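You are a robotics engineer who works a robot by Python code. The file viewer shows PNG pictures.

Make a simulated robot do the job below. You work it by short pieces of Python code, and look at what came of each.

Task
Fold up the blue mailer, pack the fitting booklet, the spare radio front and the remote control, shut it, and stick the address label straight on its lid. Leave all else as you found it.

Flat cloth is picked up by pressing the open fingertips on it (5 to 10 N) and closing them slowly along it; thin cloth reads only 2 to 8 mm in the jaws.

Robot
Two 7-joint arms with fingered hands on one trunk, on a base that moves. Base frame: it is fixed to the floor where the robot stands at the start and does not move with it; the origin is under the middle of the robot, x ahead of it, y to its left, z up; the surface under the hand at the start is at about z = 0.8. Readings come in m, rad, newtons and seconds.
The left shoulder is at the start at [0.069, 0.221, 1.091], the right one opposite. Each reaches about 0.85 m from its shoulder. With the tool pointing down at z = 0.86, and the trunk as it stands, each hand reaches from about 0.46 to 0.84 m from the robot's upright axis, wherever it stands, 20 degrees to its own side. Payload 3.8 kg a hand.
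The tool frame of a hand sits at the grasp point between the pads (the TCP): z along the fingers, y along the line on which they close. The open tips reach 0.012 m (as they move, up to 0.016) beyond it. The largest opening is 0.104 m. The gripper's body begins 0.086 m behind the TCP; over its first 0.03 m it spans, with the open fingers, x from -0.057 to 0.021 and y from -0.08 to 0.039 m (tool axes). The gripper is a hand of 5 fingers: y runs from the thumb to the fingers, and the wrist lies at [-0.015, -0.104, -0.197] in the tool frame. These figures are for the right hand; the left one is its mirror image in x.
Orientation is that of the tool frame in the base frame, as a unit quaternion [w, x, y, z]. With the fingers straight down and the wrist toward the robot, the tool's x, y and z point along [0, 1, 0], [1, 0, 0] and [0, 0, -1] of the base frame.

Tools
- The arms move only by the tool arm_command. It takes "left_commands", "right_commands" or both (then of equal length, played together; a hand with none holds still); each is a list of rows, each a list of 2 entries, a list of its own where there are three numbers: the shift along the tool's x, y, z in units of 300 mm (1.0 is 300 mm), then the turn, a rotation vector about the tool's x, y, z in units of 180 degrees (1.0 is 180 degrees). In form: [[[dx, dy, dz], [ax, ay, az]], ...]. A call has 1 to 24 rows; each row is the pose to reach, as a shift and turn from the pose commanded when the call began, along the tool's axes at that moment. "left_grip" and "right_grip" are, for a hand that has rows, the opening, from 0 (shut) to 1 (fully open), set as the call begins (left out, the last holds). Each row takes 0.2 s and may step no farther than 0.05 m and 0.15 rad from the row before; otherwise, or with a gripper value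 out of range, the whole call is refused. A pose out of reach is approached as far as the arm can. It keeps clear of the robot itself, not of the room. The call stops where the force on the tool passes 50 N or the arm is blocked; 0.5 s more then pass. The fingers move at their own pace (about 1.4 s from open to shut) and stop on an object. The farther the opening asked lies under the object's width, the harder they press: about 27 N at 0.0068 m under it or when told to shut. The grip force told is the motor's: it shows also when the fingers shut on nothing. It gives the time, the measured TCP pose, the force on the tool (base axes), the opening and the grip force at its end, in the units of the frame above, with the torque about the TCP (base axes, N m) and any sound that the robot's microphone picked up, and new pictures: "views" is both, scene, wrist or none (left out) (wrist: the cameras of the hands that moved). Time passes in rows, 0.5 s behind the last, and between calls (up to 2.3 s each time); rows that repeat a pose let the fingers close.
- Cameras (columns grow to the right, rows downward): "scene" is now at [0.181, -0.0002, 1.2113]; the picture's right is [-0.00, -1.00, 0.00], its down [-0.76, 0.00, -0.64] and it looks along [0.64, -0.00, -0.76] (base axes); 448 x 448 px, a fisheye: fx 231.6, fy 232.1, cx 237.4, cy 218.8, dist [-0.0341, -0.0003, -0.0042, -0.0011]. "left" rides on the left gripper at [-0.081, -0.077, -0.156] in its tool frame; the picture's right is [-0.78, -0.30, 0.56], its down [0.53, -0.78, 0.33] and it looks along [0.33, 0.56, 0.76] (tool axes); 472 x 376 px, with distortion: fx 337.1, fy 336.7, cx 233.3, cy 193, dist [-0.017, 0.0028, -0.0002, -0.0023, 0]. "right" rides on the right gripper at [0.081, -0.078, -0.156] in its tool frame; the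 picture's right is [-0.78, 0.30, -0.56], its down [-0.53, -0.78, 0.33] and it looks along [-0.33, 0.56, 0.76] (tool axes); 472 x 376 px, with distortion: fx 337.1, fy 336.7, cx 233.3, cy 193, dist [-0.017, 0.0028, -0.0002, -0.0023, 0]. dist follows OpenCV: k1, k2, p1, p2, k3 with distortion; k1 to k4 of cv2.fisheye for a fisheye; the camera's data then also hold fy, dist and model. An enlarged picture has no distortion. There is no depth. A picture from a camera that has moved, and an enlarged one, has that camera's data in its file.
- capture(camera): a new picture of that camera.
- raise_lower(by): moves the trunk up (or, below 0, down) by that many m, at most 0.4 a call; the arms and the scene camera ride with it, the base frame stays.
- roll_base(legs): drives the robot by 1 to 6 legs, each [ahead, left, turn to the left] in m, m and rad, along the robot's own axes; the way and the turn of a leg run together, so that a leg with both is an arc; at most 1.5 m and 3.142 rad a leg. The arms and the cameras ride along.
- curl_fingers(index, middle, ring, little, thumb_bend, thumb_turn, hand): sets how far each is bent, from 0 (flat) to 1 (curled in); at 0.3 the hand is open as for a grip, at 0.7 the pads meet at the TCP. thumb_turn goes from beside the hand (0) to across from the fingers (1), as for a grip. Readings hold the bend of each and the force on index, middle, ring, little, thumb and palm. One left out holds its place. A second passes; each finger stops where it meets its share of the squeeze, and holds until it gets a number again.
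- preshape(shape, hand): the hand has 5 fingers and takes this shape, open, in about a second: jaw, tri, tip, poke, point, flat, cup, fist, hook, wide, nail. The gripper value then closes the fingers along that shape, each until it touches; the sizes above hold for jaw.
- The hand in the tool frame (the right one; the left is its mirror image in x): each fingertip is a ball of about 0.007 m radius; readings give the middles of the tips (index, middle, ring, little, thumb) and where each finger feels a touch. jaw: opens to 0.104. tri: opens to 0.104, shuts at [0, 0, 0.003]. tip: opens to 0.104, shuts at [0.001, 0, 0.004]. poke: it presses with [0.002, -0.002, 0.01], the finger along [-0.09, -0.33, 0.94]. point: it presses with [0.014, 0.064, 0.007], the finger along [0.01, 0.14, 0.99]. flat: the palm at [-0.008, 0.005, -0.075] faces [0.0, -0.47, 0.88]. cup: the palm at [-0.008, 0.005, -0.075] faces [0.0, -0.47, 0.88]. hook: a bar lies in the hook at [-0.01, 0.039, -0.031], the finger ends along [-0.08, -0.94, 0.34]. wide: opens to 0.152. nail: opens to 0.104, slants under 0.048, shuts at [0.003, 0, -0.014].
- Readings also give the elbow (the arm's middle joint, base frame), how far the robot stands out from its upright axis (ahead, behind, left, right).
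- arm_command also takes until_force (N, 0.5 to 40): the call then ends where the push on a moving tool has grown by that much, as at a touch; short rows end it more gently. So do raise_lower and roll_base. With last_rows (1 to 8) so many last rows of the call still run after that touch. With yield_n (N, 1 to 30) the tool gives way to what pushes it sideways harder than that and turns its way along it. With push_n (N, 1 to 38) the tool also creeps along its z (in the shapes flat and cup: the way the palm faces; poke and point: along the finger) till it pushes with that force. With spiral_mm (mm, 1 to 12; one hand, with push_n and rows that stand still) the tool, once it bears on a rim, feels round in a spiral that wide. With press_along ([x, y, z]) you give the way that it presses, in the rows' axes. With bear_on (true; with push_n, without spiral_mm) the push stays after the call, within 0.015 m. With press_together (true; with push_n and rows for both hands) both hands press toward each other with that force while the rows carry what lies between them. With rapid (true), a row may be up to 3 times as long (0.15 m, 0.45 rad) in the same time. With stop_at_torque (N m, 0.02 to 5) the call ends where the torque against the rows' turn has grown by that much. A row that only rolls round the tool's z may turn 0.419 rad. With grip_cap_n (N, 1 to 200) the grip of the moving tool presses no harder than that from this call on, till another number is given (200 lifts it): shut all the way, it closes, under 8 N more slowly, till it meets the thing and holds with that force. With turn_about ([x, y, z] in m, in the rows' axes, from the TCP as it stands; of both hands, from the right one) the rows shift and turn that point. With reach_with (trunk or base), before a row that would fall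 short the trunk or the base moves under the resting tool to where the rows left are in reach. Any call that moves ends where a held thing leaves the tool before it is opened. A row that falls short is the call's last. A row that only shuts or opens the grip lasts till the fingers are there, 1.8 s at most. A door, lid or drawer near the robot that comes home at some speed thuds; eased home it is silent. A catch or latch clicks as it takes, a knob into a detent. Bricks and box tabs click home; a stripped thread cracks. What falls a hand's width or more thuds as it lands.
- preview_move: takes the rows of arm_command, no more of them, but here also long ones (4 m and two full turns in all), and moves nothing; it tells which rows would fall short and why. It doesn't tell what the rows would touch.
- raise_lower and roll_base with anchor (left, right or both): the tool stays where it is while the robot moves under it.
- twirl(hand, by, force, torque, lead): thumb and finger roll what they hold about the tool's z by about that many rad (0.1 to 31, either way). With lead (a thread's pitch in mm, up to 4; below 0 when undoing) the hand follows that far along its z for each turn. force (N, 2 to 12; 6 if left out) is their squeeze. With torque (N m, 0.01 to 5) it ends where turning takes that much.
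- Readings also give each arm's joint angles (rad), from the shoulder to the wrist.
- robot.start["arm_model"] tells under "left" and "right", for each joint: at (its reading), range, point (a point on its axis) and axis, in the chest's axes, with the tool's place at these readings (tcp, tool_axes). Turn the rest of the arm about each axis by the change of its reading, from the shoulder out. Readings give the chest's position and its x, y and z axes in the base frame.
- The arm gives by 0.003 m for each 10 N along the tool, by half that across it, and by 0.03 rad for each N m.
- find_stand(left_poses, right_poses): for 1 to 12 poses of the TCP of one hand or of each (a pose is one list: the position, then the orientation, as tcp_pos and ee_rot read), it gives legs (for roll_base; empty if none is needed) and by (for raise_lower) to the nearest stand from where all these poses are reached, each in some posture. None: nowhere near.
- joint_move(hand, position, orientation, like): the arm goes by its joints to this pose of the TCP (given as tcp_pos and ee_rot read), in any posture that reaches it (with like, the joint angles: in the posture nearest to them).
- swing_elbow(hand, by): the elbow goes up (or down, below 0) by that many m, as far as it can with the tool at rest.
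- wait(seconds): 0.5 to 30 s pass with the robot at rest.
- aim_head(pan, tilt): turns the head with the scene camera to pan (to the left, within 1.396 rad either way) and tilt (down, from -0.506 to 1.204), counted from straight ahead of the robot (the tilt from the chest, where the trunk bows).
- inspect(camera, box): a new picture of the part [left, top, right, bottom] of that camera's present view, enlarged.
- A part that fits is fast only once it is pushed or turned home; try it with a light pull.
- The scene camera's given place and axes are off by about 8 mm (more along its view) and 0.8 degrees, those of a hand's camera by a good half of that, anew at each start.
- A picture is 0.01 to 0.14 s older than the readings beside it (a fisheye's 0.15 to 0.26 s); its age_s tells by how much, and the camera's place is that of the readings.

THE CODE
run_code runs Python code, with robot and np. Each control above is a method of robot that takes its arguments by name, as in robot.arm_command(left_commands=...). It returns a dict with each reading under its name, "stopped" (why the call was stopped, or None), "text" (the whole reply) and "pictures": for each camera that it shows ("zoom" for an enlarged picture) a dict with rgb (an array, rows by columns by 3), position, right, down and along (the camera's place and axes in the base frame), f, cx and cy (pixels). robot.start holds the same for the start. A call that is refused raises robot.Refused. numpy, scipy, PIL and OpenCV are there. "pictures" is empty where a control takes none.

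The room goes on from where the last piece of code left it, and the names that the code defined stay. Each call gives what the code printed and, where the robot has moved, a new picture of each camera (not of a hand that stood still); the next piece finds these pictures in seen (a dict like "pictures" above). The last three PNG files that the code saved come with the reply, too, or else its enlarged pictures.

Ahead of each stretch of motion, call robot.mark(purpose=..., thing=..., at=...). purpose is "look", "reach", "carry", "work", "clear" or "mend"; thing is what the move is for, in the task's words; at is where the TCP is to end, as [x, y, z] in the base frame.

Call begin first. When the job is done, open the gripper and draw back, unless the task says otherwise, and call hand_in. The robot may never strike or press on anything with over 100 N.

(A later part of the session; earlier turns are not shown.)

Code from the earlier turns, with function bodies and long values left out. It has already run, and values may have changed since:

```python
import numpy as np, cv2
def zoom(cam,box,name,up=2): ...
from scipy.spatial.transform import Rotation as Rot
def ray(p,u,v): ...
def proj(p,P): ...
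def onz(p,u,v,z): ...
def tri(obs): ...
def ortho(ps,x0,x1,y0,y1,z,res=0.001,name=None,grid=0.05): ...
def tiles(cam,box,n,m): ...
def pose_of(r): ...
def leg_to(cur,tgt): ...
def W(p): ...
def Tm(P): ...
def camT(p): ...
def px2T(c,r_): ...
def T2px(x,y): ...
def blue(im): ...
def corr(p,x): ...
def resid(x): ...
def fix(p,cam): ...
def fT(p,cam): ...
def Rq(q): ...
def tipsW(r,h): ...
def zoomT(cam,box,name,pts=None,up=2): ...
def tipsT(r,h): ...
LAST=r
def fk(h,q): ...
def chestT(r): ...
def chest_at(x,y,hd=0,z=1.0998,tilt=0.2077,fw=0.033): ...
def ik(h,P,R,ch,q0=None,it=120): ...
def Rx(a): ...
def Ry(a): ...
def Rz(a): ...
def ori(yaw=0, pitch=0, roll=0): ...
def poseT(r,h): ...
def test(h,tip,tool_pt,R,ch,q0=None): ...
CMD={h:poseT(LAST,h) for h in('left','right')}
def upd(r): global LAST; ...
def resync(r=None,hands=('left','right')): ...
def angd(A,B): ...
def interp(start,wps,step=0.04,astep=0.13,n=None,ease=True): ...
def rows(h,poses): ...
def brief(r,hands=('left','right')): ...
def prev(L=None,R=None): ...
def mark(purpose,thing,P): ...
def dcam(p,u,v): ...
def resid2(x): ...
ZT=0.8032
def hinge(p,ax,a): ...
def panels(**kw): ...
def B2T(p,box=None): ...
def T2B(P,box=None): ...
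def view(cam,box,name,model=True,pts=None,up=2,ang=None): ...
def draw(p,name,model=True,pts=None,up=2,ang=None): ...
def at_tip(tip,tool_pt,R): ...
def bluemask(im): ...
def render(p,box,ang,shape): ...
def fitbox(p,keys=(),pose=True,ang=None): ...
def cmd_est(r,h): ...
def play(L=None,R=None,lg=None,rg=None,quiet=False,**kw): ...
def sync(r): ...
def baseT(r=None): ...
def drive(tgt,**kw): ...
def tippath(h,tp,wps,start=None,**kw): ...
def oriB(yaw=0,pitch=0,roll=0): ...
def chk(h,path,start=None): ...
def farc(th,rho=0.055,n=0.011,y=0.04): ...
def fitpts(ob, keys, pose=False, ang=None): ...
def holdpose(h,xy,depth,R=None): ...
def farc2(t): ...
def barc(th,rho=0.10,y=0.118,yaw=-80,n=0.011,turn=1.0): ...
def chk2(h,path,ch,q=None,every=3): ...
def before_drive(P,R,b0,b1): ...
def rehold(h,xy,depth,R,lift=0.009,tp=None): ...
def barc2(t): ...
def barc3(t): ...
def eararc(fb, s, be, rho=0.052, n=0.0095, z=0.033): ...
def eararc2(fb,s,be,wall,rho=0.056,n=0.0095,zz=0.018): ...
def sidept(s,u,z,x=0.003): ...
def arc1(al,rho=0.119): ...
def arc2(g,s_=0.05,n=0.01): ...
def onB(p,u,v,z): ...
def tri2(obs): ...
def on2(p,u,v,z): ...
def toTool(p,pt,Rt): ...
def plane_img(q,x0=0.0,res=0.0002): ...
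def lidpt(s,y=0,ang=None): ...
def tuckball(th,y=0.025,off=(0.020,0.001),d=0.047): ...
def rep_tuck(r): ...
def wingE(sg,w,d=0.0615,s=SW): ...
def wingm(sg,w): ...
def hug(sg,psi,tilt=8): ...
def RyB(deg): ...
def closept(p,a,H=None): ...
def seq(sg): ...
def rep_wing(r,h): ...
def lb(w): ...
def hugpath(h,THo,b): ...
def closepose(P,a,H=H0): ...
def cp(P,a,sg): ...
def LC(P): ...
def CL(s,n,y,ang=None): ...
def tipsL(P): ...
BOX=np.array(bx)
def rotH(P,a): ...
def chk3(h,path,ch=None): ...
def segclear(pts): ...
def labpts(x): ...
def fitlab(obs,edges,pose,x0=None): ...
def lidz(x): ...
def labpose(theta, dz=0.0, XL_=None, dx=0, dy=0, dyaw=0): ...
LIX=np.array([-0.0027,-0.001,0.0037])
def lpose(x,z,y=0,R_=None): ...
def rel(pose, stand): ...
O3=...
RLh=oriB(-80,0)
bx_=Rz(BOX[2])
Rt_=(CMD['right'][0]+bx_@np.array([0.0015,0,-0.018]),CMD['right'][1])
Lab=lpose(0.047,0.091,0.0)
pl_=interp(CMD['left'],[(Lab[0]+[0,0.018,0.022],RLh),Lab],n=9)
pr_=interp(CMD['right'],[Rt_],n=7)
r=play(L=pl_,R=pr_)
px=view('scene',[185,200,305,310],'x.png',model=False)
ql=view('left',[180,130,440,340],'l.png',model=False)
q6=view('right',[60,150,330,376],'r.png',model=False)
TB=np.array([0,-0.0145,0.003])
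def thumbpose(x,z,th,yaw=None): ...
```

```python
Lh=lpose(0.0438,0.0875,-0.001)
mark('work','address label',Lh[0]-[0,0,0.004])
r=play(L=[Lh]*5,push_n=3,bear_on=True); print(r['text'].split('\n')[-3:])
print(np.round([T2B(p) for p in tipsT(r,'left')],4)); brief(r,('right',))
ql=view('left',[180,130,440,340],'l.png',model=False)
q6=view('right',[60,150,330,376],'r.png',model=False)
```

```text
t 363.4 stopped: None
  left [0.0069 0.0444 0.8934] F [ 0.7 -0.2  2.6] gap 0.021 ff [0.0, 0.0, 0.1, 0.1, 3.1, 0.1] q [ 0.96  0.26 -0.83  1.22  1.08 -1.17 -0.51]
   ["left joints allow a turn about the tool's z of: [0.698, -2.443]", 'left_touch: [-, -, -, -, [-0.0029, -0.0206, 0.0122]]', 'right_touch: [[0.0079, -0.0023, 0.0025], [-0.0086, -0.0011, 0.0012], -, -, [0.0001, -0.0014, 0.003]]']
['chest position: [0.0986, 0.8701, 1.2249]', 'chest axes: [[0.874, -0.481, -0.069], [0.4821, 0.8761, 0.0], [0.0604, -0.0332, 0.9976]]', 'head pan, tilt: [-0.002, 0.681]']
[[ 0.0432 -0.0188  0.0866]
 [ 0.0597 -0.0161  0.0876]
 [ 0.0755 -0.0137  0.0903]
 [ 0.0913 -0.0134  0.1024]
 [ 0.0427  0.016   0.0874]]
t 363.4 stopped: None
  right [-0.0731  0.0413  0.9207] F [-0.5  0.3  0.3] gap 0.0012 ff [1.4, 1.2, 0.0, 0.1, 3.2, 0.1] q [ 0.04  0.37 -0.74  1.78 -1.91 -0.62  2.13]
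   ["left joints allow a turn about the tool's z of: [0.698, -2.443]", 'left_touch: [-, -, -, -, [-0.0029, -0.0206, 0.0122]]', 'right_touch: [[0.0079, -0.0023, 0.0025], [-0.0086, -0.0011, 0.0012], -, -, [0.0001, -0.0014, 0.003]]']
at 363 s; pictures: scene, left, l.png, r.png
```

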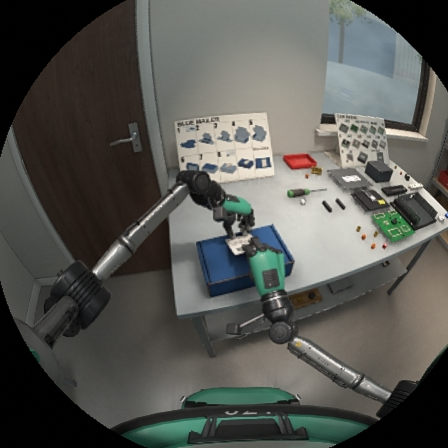

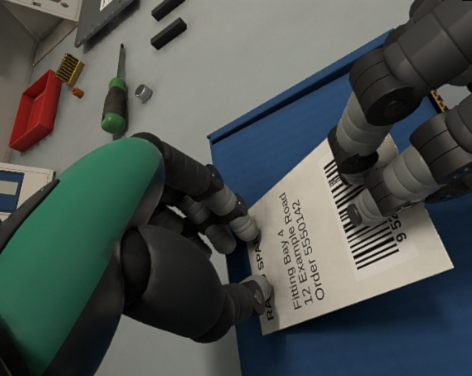

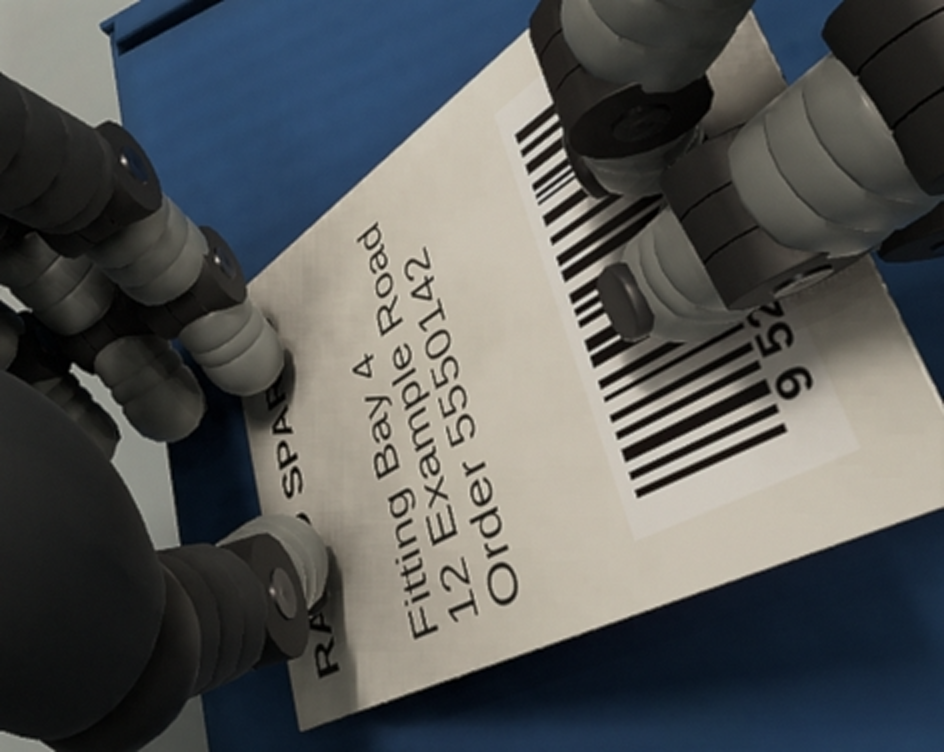

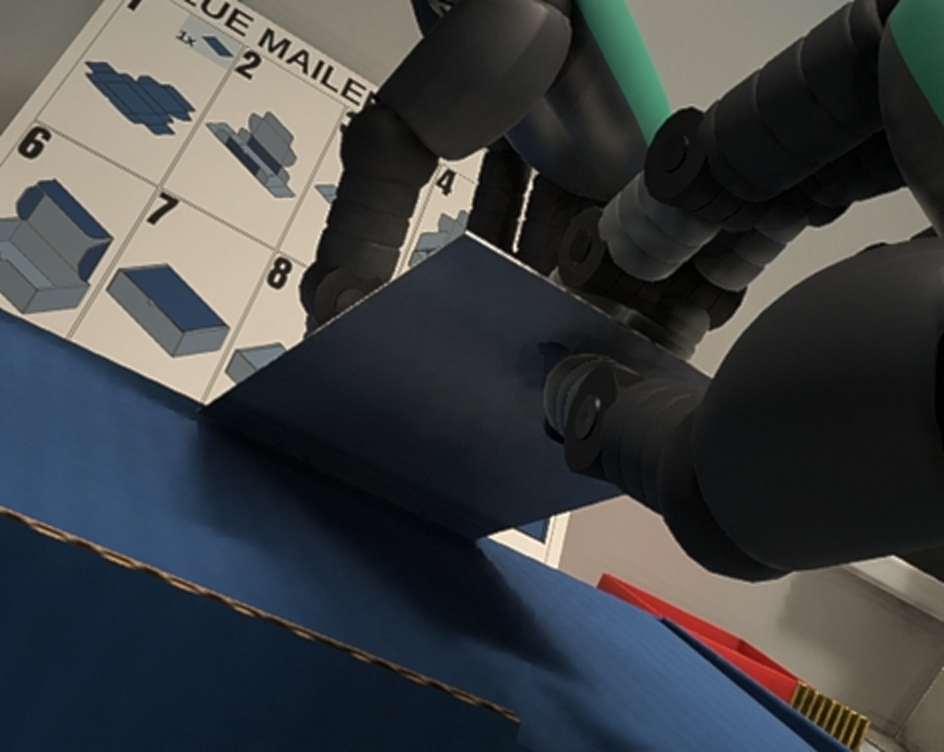

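```python
def Rth(th): return Rz(BOX[2])@Ry(69-th)@Rz(-BOX[2])@CMD['right'][1]
print(np.round(Rth(54)[:,2],3),np.round(oriB(0,54)[:,2],3))
wp=lambda x,z,th:(B2T(np.array([x,0.002,z])),Rth(th))
p1=tippath('right',TB,[wp(-0.0385,0.1035,66),wp(-0.0425,0.096,59),wp(-0.0455,0.089,54)],n=8)
p2=tippath('right',TB,[wp(-0.064,0.087,53),wp(-0.085,0.088,53)],start=p1[-1],n=7)
p3=tippath('right',TB,[wp(-0.13,0.10,52)],start=p2[-1],n=3,ease=False)
pr_=p1+p2+p3
chk('right',pr_)
mark('clear','address label',pr_[-1][0])
r=play(R=pr_,rg=0.016/0.104); brief(r,('left',))
print(np.round([T2B(p) for p in tipsT(r,'left')],4))
px=view('scene',[185,200,305,310],'x.png',model=False)
ql=view('left',[150,60,470,376],'l.png',model=False)
q6=view('right',[0,150,330,376],'r.png',model=False)
```

```text
[ 0.809  0.016 -0.588] [ 0.808  0.046 -0.588]
right 18 rows; max step 0.015 ang 0.038 ikerr 0.0003 q [-0.34  0.38 -0.56  2.2  -1.27 -0.43  1.35] elbow [-0.68 -0.11  0.96] wrist [-0.38  0.02  0.96]
t 367.4 stopped: None
  right [-0.1618  0.0378  0.9152] F [0.3 0.2 0.6] gap 0.0165 ff [0.0, 0.1, 0.1, 0.1, 0.1, 0.0] q [-0.37  0.34 -0.53  2.19 -1.3  -0.39  1.36]
   ["right joints allow a turn about the tool's z of: [0.349, -5.411]", 'left_touch: [[-0.0091, 0.018, 0.0115], -, -, -, [-0.0039, -0.0211, 0.0117]]']
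t 367.4 stopped: None
  left [0.0071 0.0445 0.8847] F [-0.8 -0.3  2.3] gap 0.0217 ff [1.3, 0.0, 0.0, 0.0, 1.6, 0.0] q [ 0.95  0.26 -0.84  1.21  1.08 -1.15 -0.52]
   ["right joints allow a turn about the tool's z of: [0.349, -5.411]", 'left_touch: [[-0.0091, 0.018, 0.0115], -, -, -, [-0.0039, -0.0211, 0.0117]]']
[[ 0.0434 -0.0186  0.078 ]
 [ 0.0599 -0.016   0.0789]
 [ 0.0757 -0.0135  0.0815]
 [ 0.0915 -0.0132  0.0936]
 [ 0.0428  0.0161  0.0787]]
at 367 s; pictures: scene, right, left, x.png, l.png, r.png
```

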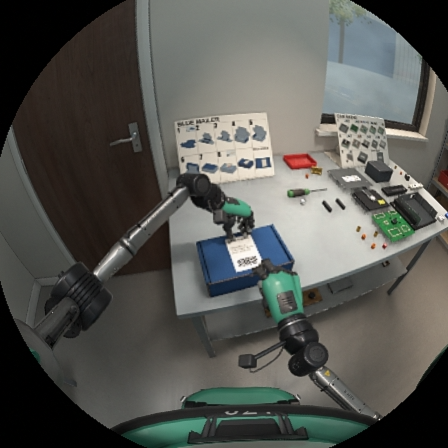

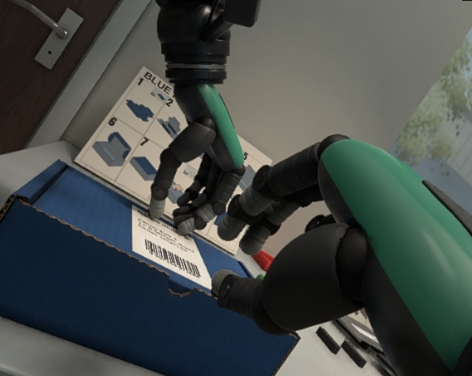

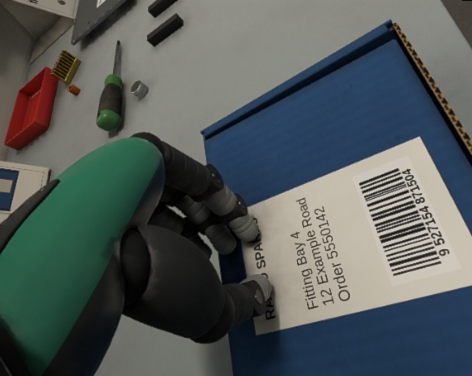

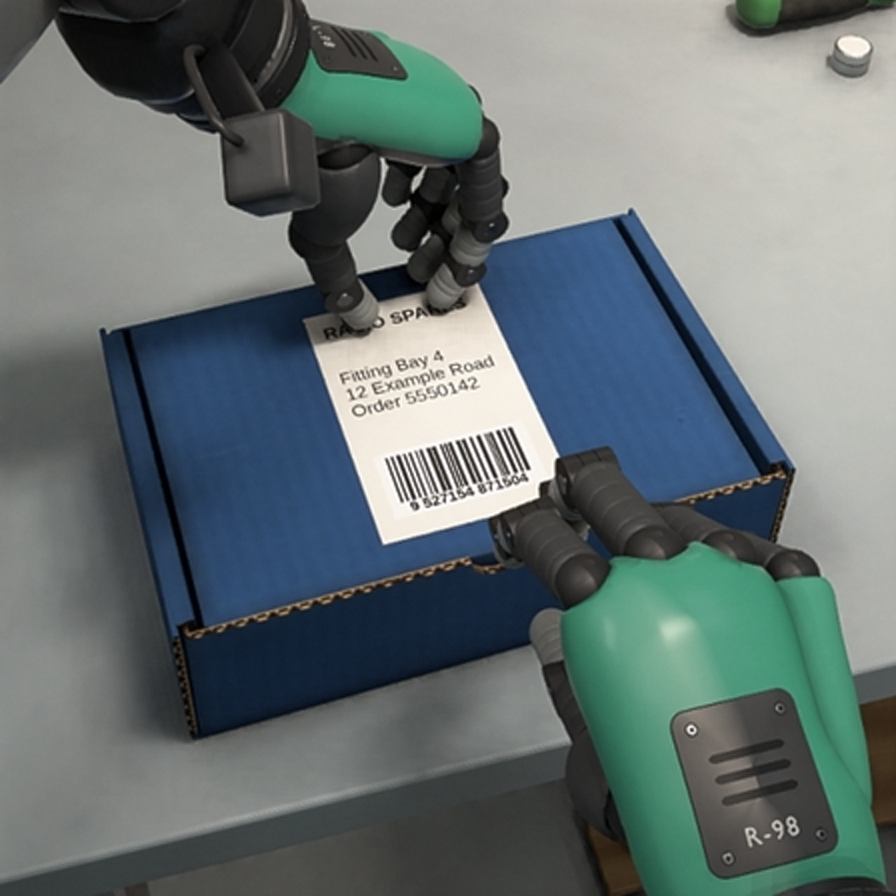

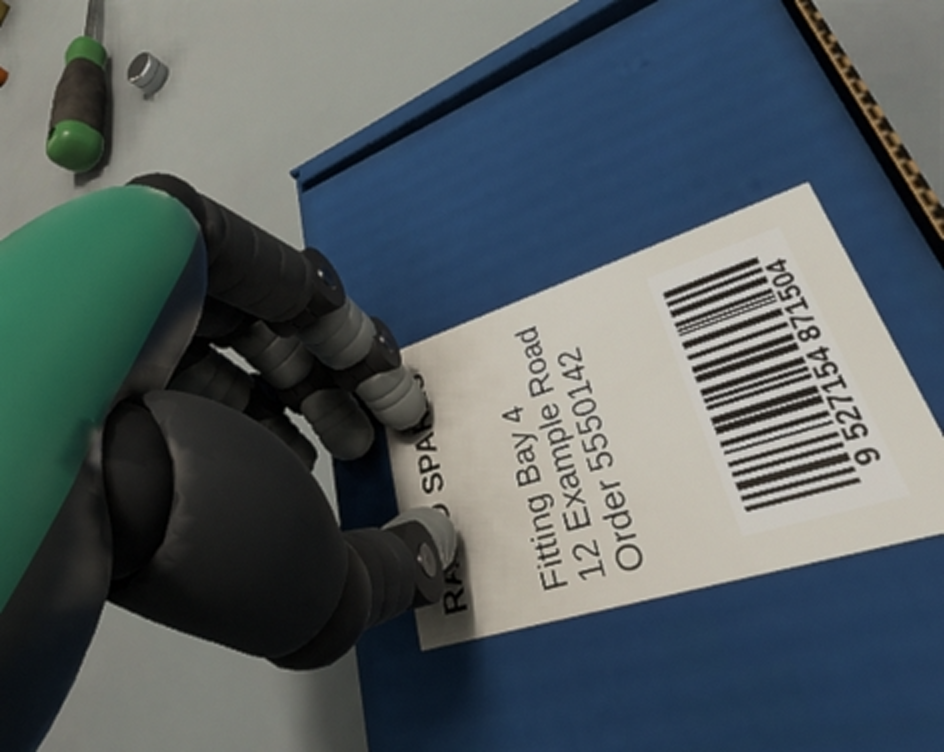

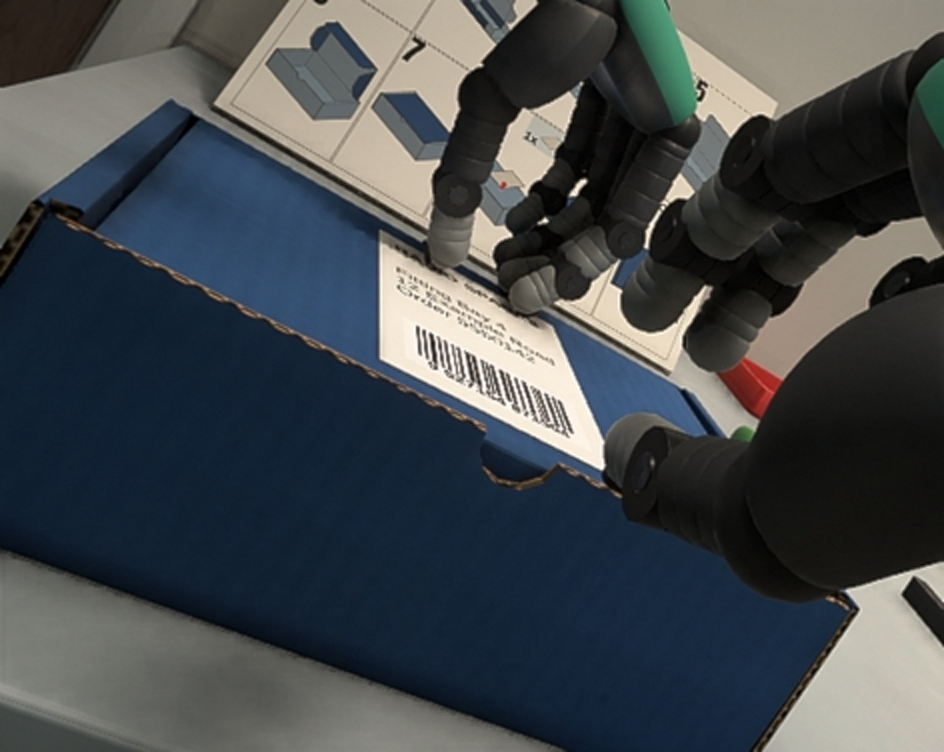

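```python
cs={'FL':(304,319),'FR':(478,279),'NL':(382,544)}
for k,(u,v) in cs.items(): print(k,np.round(T2B(on2(px,u,v,ZT+(0.0722 if k[0]=='F' else 0.0672))),4))
print('right edge',np.round(T2B(on2(px,557,452,ZT+0.0687)),4))
for k,(u,v,z) in {'FL':(421,650,.0722),'NR':(809,183,.0672),'Redge':(402,349,.072),'Ledge':(940,536,.0675),'lidback1':(366,750,.0725),'lidback2':(301,192,.0725)}.items(): print(k,np.round(T2B(on2(ql,u,v,ZT+z)),4))
```

```text
FL [0.0527 0.0385 0.0722]
FR [ 0.0525 -0.038   0.0722]
NL [-0.0595  0.0393  0.0672]
right edge [-0.0408 -0.0368  0.0687]
FL [0.0507 0.0375 0.0722]
NR [-0.0641 -0.0381  0.0672]
Redge [ 0.041  -0.0382  0.072 ]
Ledge [-0.0557  0.0387  0.0675]
lidback1 [0.0692 0.0556 0.0725]
lidback2 [ 0.0668 -0.1081  0.0725]
at 367 s; pictures: none, as the robot has not moved
```

```python
CMD['left']=(cmd_est(LAST,'left')[0],CMD['left'][1])
mark('work','address label',CMD['left'][0])
r=play(L=[CMD['left']]*6,push_n=10)
print(np.round([T2B(p) for p in tipsT(r,'left')][0],4))
def hop(x,y=-0.001,h=0.008):
    P,R_=CMD['left']; z0=T2B(P+R_@LIX)[2]
    tgt=lpose(x,lidz(x)+0.0062+0.0022,y)
    return interp(CMD['left'],[(P+[-0.002,0,h],R_),(tgt[0]+[0.004,0,h-0.001],R_),(tgt[0],R_)],step=0.016)
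pth=hop(-0.008); chk('left',pth)
mark('work','address label',pth[-1][0])
r=play(L=pth); print(np.round([T2B(p) for p in tipsT(r,'left')][0],4))
r=play(L=[CMD['left']]*7,push_n=10)
print(np.round([T2B(p) for p in tipsT(r,'left')],4))
px=view('scene',[185,200,305,310],'x.png',model=False)
```

```text
t 368.7 stopped: None
  left [0.0074 0.0439 0.8857] F [ 0.3  0.4 11.1] gap 0.0185 ff [1.3, 0.0, 0.1, 0.0, 9.8, 0.1] q [ 0.95  0.26 -0.84  1.2   1.07 -1.15 -0.52]
   ["left joints allow a turn about the tool's z of: [0.698, -2.443]", 'left_touch: [[-0.0103, 0.0189, 0.0117], -, -, -, [-0.0035, -0.0213, 0.0134]]']
[ 0.044  -0.0204  0.0786]
left 5 rows; max step 0.016 ang 0.000 ikerr 0.0001 q [ 0.86  0.33 -0.87  1.45  1.   -1.17 -0.36] elbow [-0.25  0.41  1.04] wrist [-0.05  0.15  1.08]
t 370.2 stopped: None
  left [-0.0449  0.0424  0.8836] F [-0.3  1.   4.4] gap 0.0225 ff [2.4, 0.4, 0.0, 0.1, 1.4, 0.0] q [ 0.84  0.34 -0.86  1.47  1.   -1.17 -0.36]
   ["left joints allow a turn about the tool's z of: [1.222, -2.269]", 'left_touch: [[-0.0082, 0.0177, 0.0129], [0.015, 0.0152, 0.0116], -, -, [-0.0031, -0.0217, 0.0125]]']
[-0.0094 -0.0178  0.0757]
t 372.1 stopped: None
  left [-0.0449  0.0423  0.8834] F [ 0.1 -0.3  9.1] gap 0.0232 ff [2.7, 3.5, 0.1, 0.0, 2.0, 0.0] q [ 0.84  0.34 -0.86  1.47  1.   -1.16 -0.36]
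   ["left joints allow a turn about the tool's z of: [1.222, -2.443]", 'left_touch: [[-0.0091, 0.0175, 0.0115], [0.0147, 0.014, 0.0111], -, -, [-0.0034, -0.0208, 0.0126]]']
[[-0.009  -0.019   0.0764]
 [ 0.0079 -0.0153  0.0777]
 [ 0.0237 -0.0128  0.0804]
 [ 0.0395 -0.0125  0.0924]
 [-0.0086  0.0171  0.0777]]
at 372 s; pictures: scene, left, x.png
```

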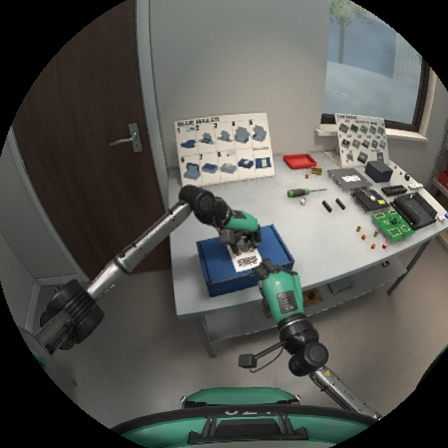

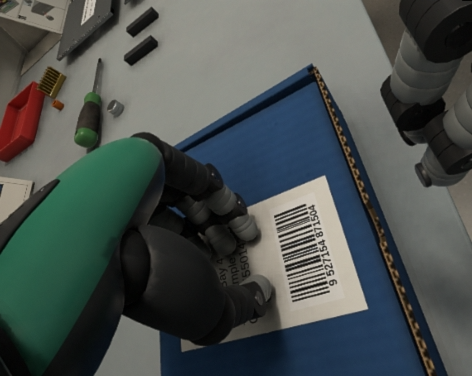

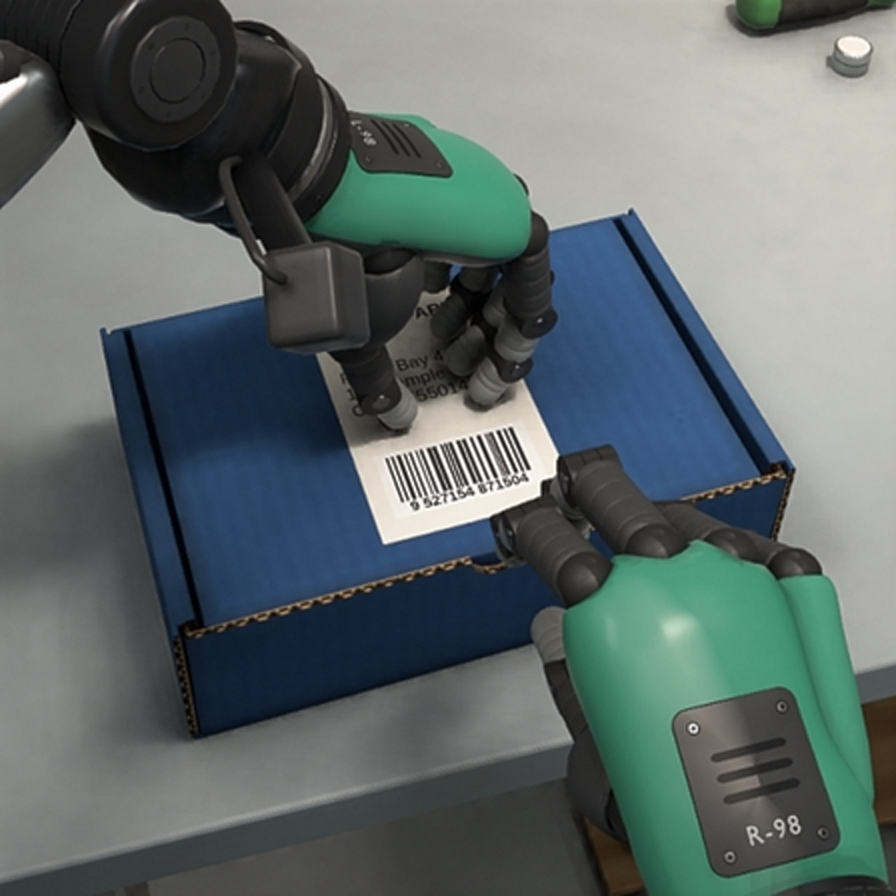

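```python
P,R_=CMD['left']; tgt=lpose(-0.052,0.0762,-0.001)
pth=interp(CMD['left'],[(P+[-0.002,0,0.008],R_),(tgt[0]+[0.003,0,0.008],R_),(tgt[0],R_)],n=7)
Pr,Rr_=CMD['right']
pr_=interp(CMD['right'],[(np.array([-0.19,-0.02,0.94]),Rr_),(np.array([-0.20,-0.15,0.98]),ori(-8,50))],n=7)
chk('right',pr_)
mark('work','address label',tgt[0])
r=play(L=pth,R=pr_)
P,R_=CMD['left']; ex_=Rz(BOX[2])@np.array([1,0,0.045])
r=play(L=[(P,R_)]*5+[(P+ex_*d,R_) for d in(0.003,0.007,0.011,0.014)],push_n=8)
print(np.round([T2B(p) for p in tipsT(r,'left')],4))
px=view('scene',[185,200,305,310],'x.png',model=True,pts=[B2T(np.array(p)) for p in([0.0527,0.0385,0.0722],[0.0525,-0.038,0.0722],[-0.0595,0.0393,0.0672],[-0.0597,-0.0372,0.0672])])
```

```text
right 7 rows; max step 0.035 ang 0.039 ikerr 0.0002 q [-0.66  0.78  0.06  2.45 -0.84 -0.45  1.45] elbow [-0.74 -0.22  1.05] wrist [-0.42 -0.13  1.03]
  off target left [0.0428 0.0034 0.0001] 0.009
  off target right [ 0.0355  0.1852 -0.0626] 0.154
t 372.9 stopped: stopped in row 2 (left hand): the held thing left the tool; the commanded pose is now the measured one
  left [-0.0453  0.0423  0.8843] F [-0.5  0.3  3.7] gap 0.0208 ff [0.7, 3.2, 0.0, 0.0, 0.3, 0.0] q [ 0.84  0.34 -0.86  1.47  1.   -1.16 -0.36]
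  right [-0.1645  0.0353  0.9173] F [-0.3  1.  -0.7] gap 0.0165 ff [0.0, 0.0, 0.0, 0.0, 0.0, 0.0] q [-0.37  0.36 -0.53  2.21 -1.3  -0.4   1.37]
   ["left joints allow a turn about the tool's z of: [1.222, -2.269]", "right joints allow a turn about the tool's z of: [0.349, -5.411]", 'stopped in row 2 (left hand): the held thing left the tool; the commanded pose is now the measured one', 'left_touch: [[-0.0101, 0.0174, 0.0128], [0.0139, 0.0151, 0.0116], -, -, [-0.0043, -0.0211, 0.0119]]']
t 375.1 stopped: None
  left [-0.0321  0.0414  0.8845] F [-2.5  0.   6.3] gap 0.0215 ff [0.2, 4.6, 0.0, 0.0, 2.1, 0.0] q [ 0.87  0.32 -0.85  1.41  1.02 -1.16 -0.4 ]
   ["left joints allow a turn about the tool's z of: [1.047, -2.443]", 'left_touch: [-, [0.0134, 0.0155, 0.0105], -, -, [-0.0021, -0.0206, 0.0127]]']
[[ 0.0039 -0.0202  0.0779]
 [ 0.021  -0.0165  0.0775]
 [ 0.0364 -0.0145  0.0816]
 [ 0.0522 -0.014   0.0937]
 [ 0.0043  0.0166  0.0783]]
at 375 s; pictures: scene, right, left, x.png
```

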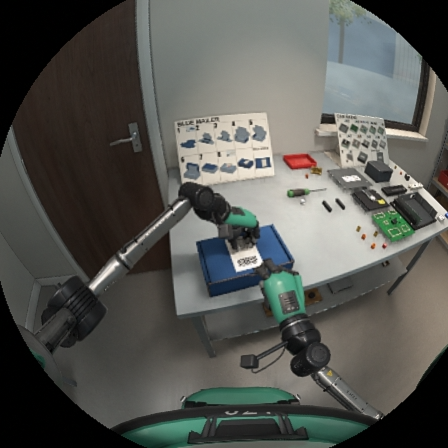

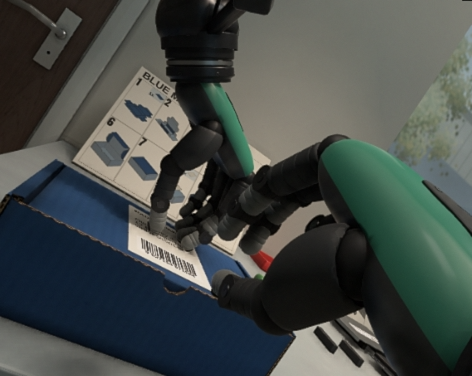

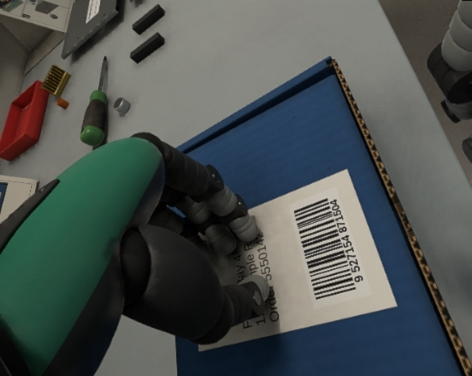

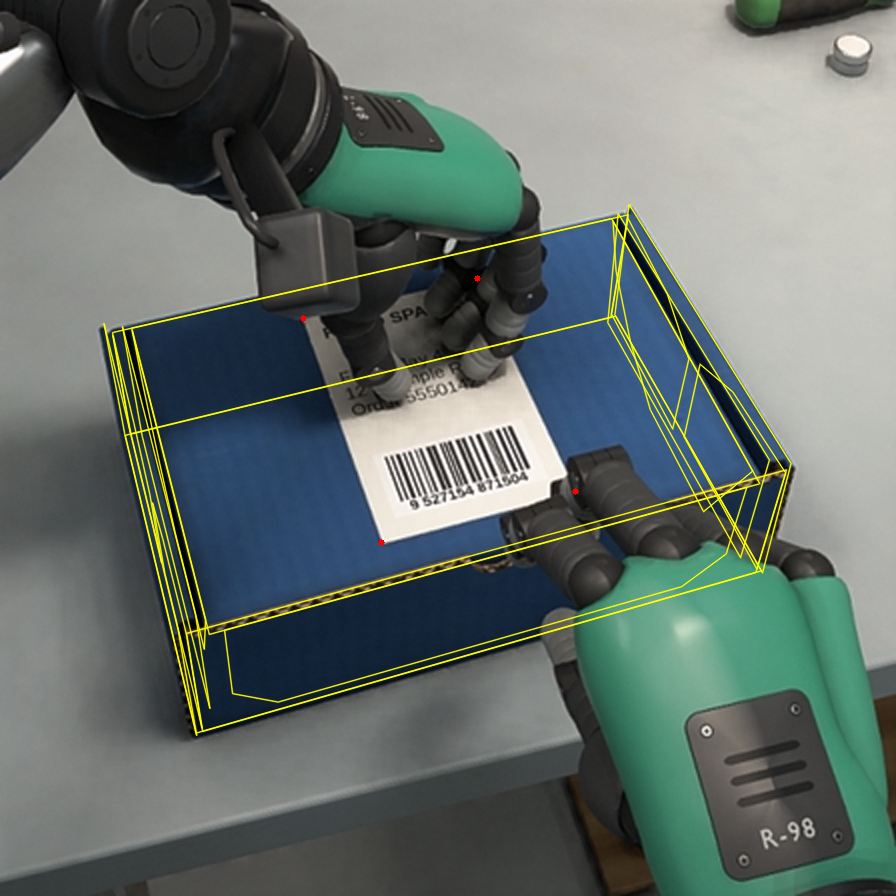

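```python
P,R_=CMD['left']; R_=RLh; tgt=lpose(-0.052,0.0765,-0.001)
pth=interp(CMD['left'],[(P+[-0.002,0,0.009],R_),(tgt[0]+[0.003,0,0.009],R_),(tgt[0],R_)],n=8)
Pr,Rr_=CMD['right']
pr_=interp(CMD['right'],[(np.array([-0.19,-0.02,0.94]),Rr_),(np.array([-0.19,-0.15,0.98]),ori(-8,50))],n=8)
mark('work','address label',tgt[0])
r=play(L=pth,R=pr_,lg=0.3)
if r['stopped'] is None:
    P,R_=CMD['left']
    ds=np.r_[np.zeros(4),0.003,np.linspace(0.009,0.087,11),0.091]
    mark('work','address label',P+ex_*0.091)
    r=play(L=[(P+ex_*d,R_) for d in ds],push_n=8)
print(np.round([T2B(p) for p in tipsT(r,'left')],4))
LPTS=[B2T(np.array(p)) for p in([0.0527,0.0385,0.0722],[0.0525,-0.038,0.0722],[-0.0595,0.0393,0.0672],[-0.0597,-0.0372,0.0672])]
px=view('scene',[185,200,305,310],'x.png',model=True,pts=LPTS)
```

```text
t 377.2 stopped: None
  left [-0.086   0.0387  0.8834] F [-0.4 -0.2  1.7] gap 0.0296 ff [0.6, 0.9, 0.1, 0.2, 1.3, 0.0] q [ 0.78  0.38 -0.88  1.64  0.92 -1.18 -0.24]
  right [-0.1888 -0.1495  0.9787] F [0.8 0.4 0.5] gap 0.0165 ff [0.0, 0.1, 0.0, 0.0, 0.0, 0.0] q [-0.6   0.79  0.03  2.43 -0.8  -0.46  1.42]
   ["left joints allow a turn about the tool's z of: [1.745, -2.094]", "right joints allow a turn about the tool's z of: [1.396, -5.236]", 'left_touch: [[-0.0102, 0.0244, 0.0118], [0.0152, 0.0206, 0.0122], -, -, [-0.0029, -0.0272, 0.0128]]']
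t 380.9 stopped: None
  left [0.0017 0.043  0.8854] F [-2.5 -0.1  5.8] gap 0.0327 ff [0.0, 5.6, 0.1, 0.0, 1.2, 0.1] q [ 0.93  0.26 -0.83  1.24  1.06 -1.15 -0.51]
   ["left joints allow a turn about the tool's z of: [0.698, -2.443]", 'left_touch: [-, [0.0078, 0.0217, 0.0123], -, -, [-0.0045, -0.0269, 0.0123]]']
[[ 0.0382 -0.0264  0.0777]
 [ 0.0553 -0.0241  0.0783]
 [ 0.0717 -0.0202  0.0828]
 [ 0.086  -0.0196  0.0948]
 [ 0.0361  0.0214  0.079 ]]
at 381 s; pictures: scene, right, left, x.png
```

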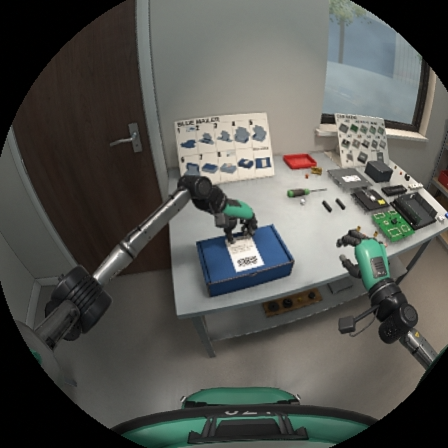

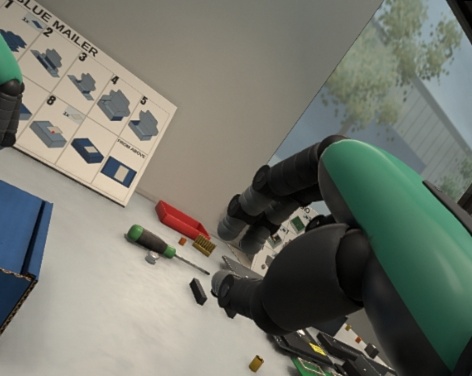

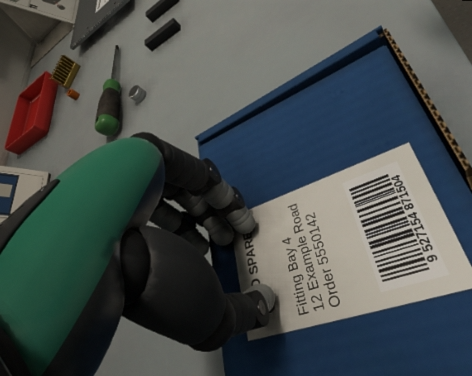

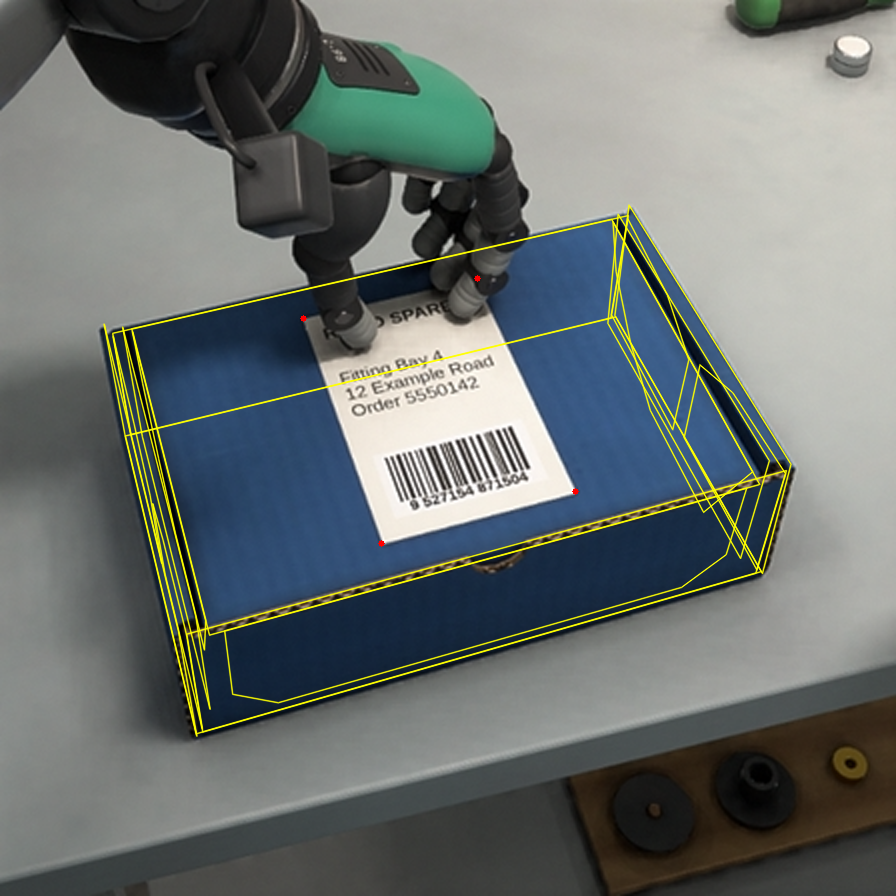

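```python
P,R_=CMD['left']
endL=np.array([-0.15,0.32,1.0])
pl_=interp(CMD['left'],[(P+[0,0.002,0.03],R_),(P+[-0.02,0.06,0.09],R_),(endL,ori(-75,0))],step=0.035)
Pr,Rr_=CMD['right']
pr_=interp(CMD['right'],[(Pr+[0.0,-0.04,0.02],Rr_)],n=len(pl_))
mark('clear','blue mailer',endL)
r=play(L=pl_,R=pr_,lg=1.0,rg=1.0)
px=view('scene',[185,200,305,310],'x.png',model=False)
ql=view('left',[100,0,400,240],'l.png',model=False)
pw=view('scene',[270,140,448,270],'w.png',model=False)
```

```text
off target left [ 0.0026  0.0027 -0.0028] 0.003
t 383.8 stopped: None
  left [-0.1474  0.3227  0.9972] F [-0.2  0.3 -0.9] gap 0.1032 ff [0.0, 0.0, 0.0, 0.0, 0.0, 0.0] q [-0.16  1.35  0.22  2.28  1.68 -1.11 -0.48]
  right [-0.1905 -0.1908  0.9988] F [ 0.4 -0.1  0.3] gap 0.0978 ff [0.1, 0.0, 0.1, 0.0, 0.0, 0.0] q [-0.7   0.88  0.24  2.43 -0.68 -0.41  1.47]
   ["left joints allow a turn about the tool's z of: [2.967, -0.524]", "right joints allow a turn about the tool's z of: [1.745, -5.061]"]
at 388 s; pictures: scene, right, left, x.png, l.png, w.png
```

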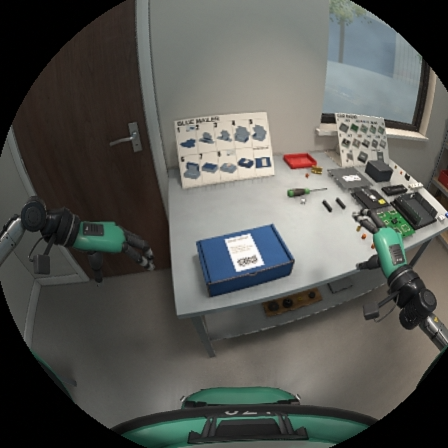

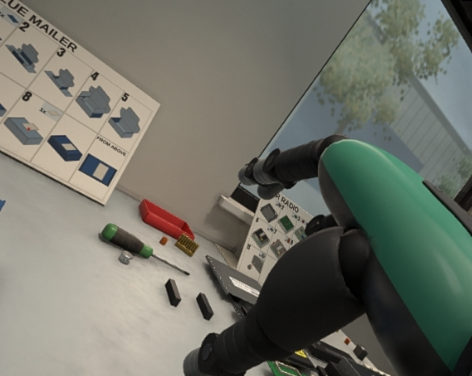

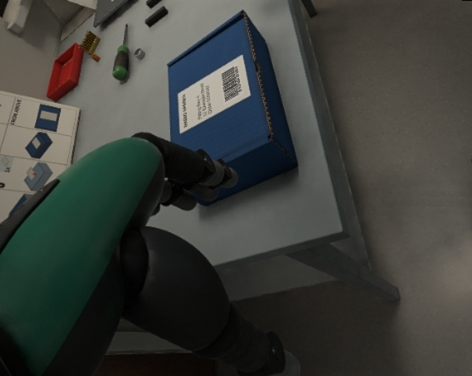

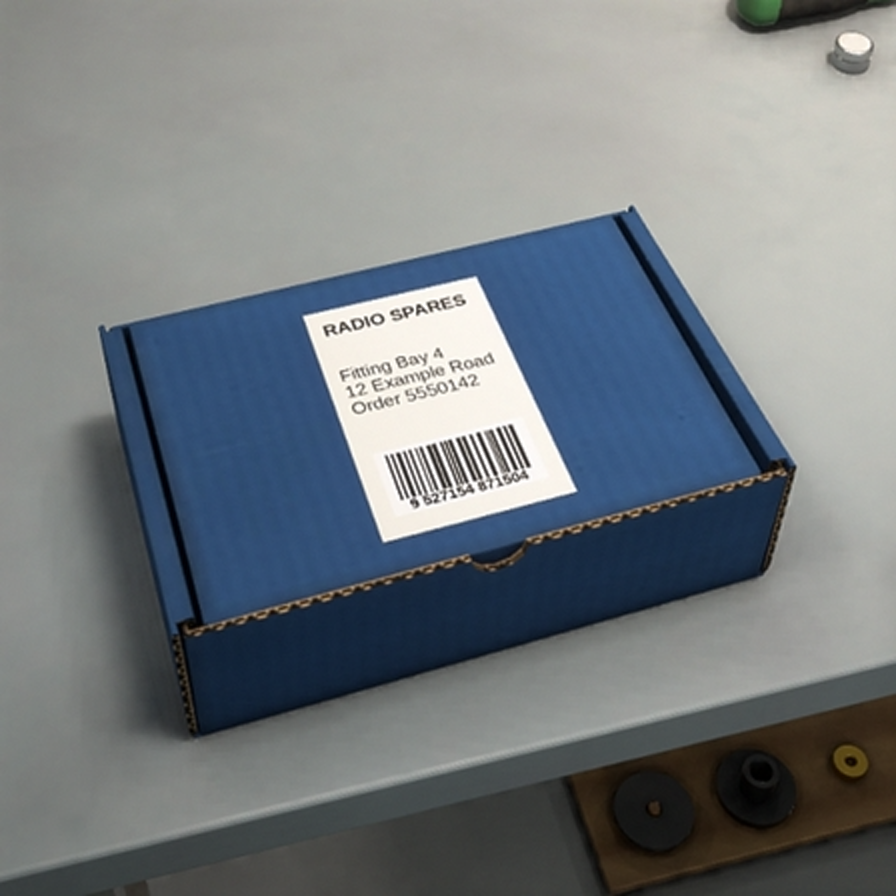

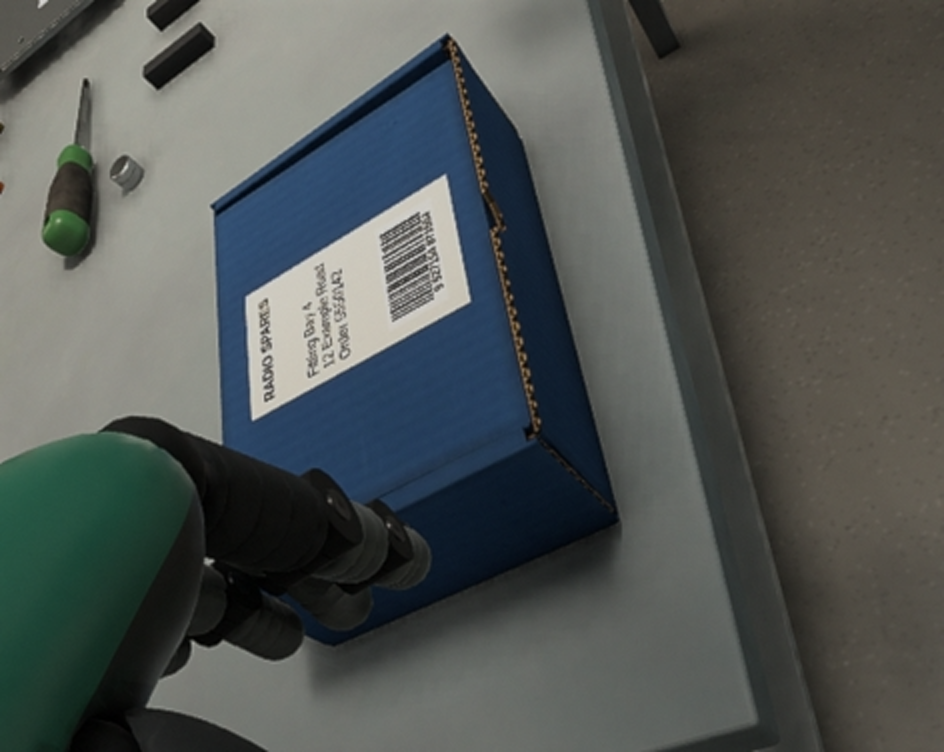

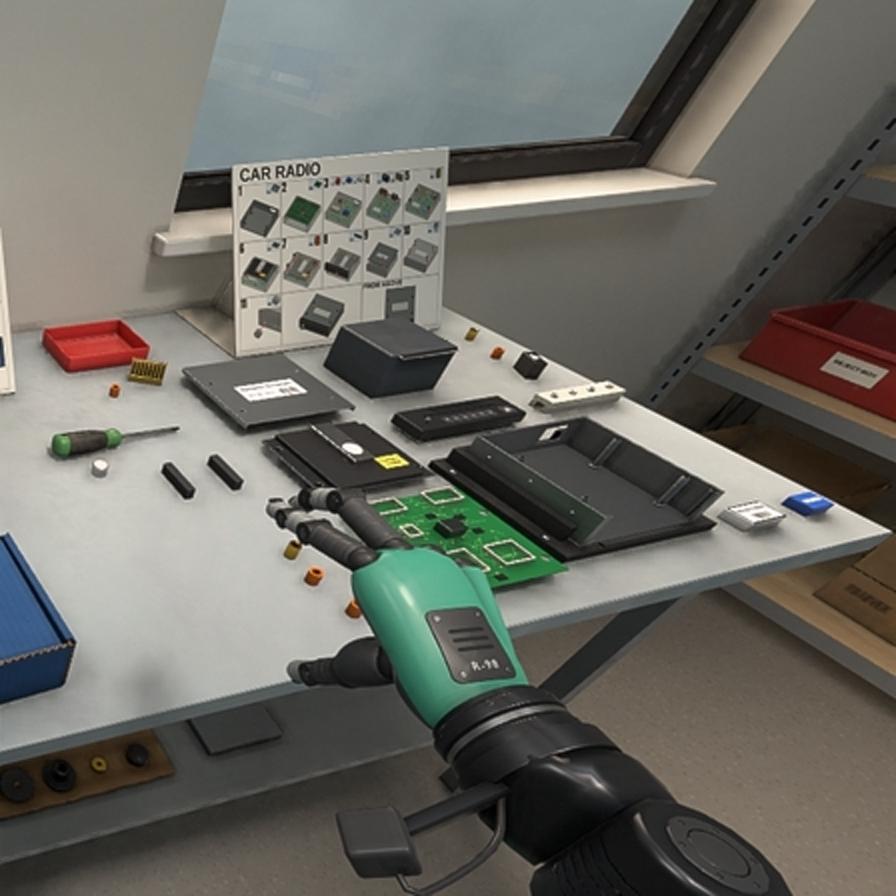

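```python
f=lambda u,v,z: T2B(on2(px,u,v,ZT+z))
FL_,FR_2,NL_,NR_=f(303,316,.0722),f(476,277,.0722),f(383,542,.0672),f(577,491,.0672)
bl,br=f(131,327,.0725),f(612,215,.0725)
an=lambda a,b: np.degrees(np.arctan2(*(a-b)[:2]))
print('far edge',an(FL_,FR_2),'near edge',an(NL_,NR_),'lid back',an(bl,br))
print('label centre',np.round((FL_+FR_2+NL_+NR_)/4,4),'lid back',np.round(bl,4),np.round(br,4))
```

```text
far edge 0.5021886610018331 near edge 0.2850367364497834 lid back -0.34338450092041123
label centre [-0.0036  0.0009  0.0697] lid back [0.0683 0.1077 0.0725] [ 0.0696 -0.1068  0.0725]
at 388 s; pictures: none, as the robot has not moved
```

Request:
hand_in()

```text
Handed in.
```

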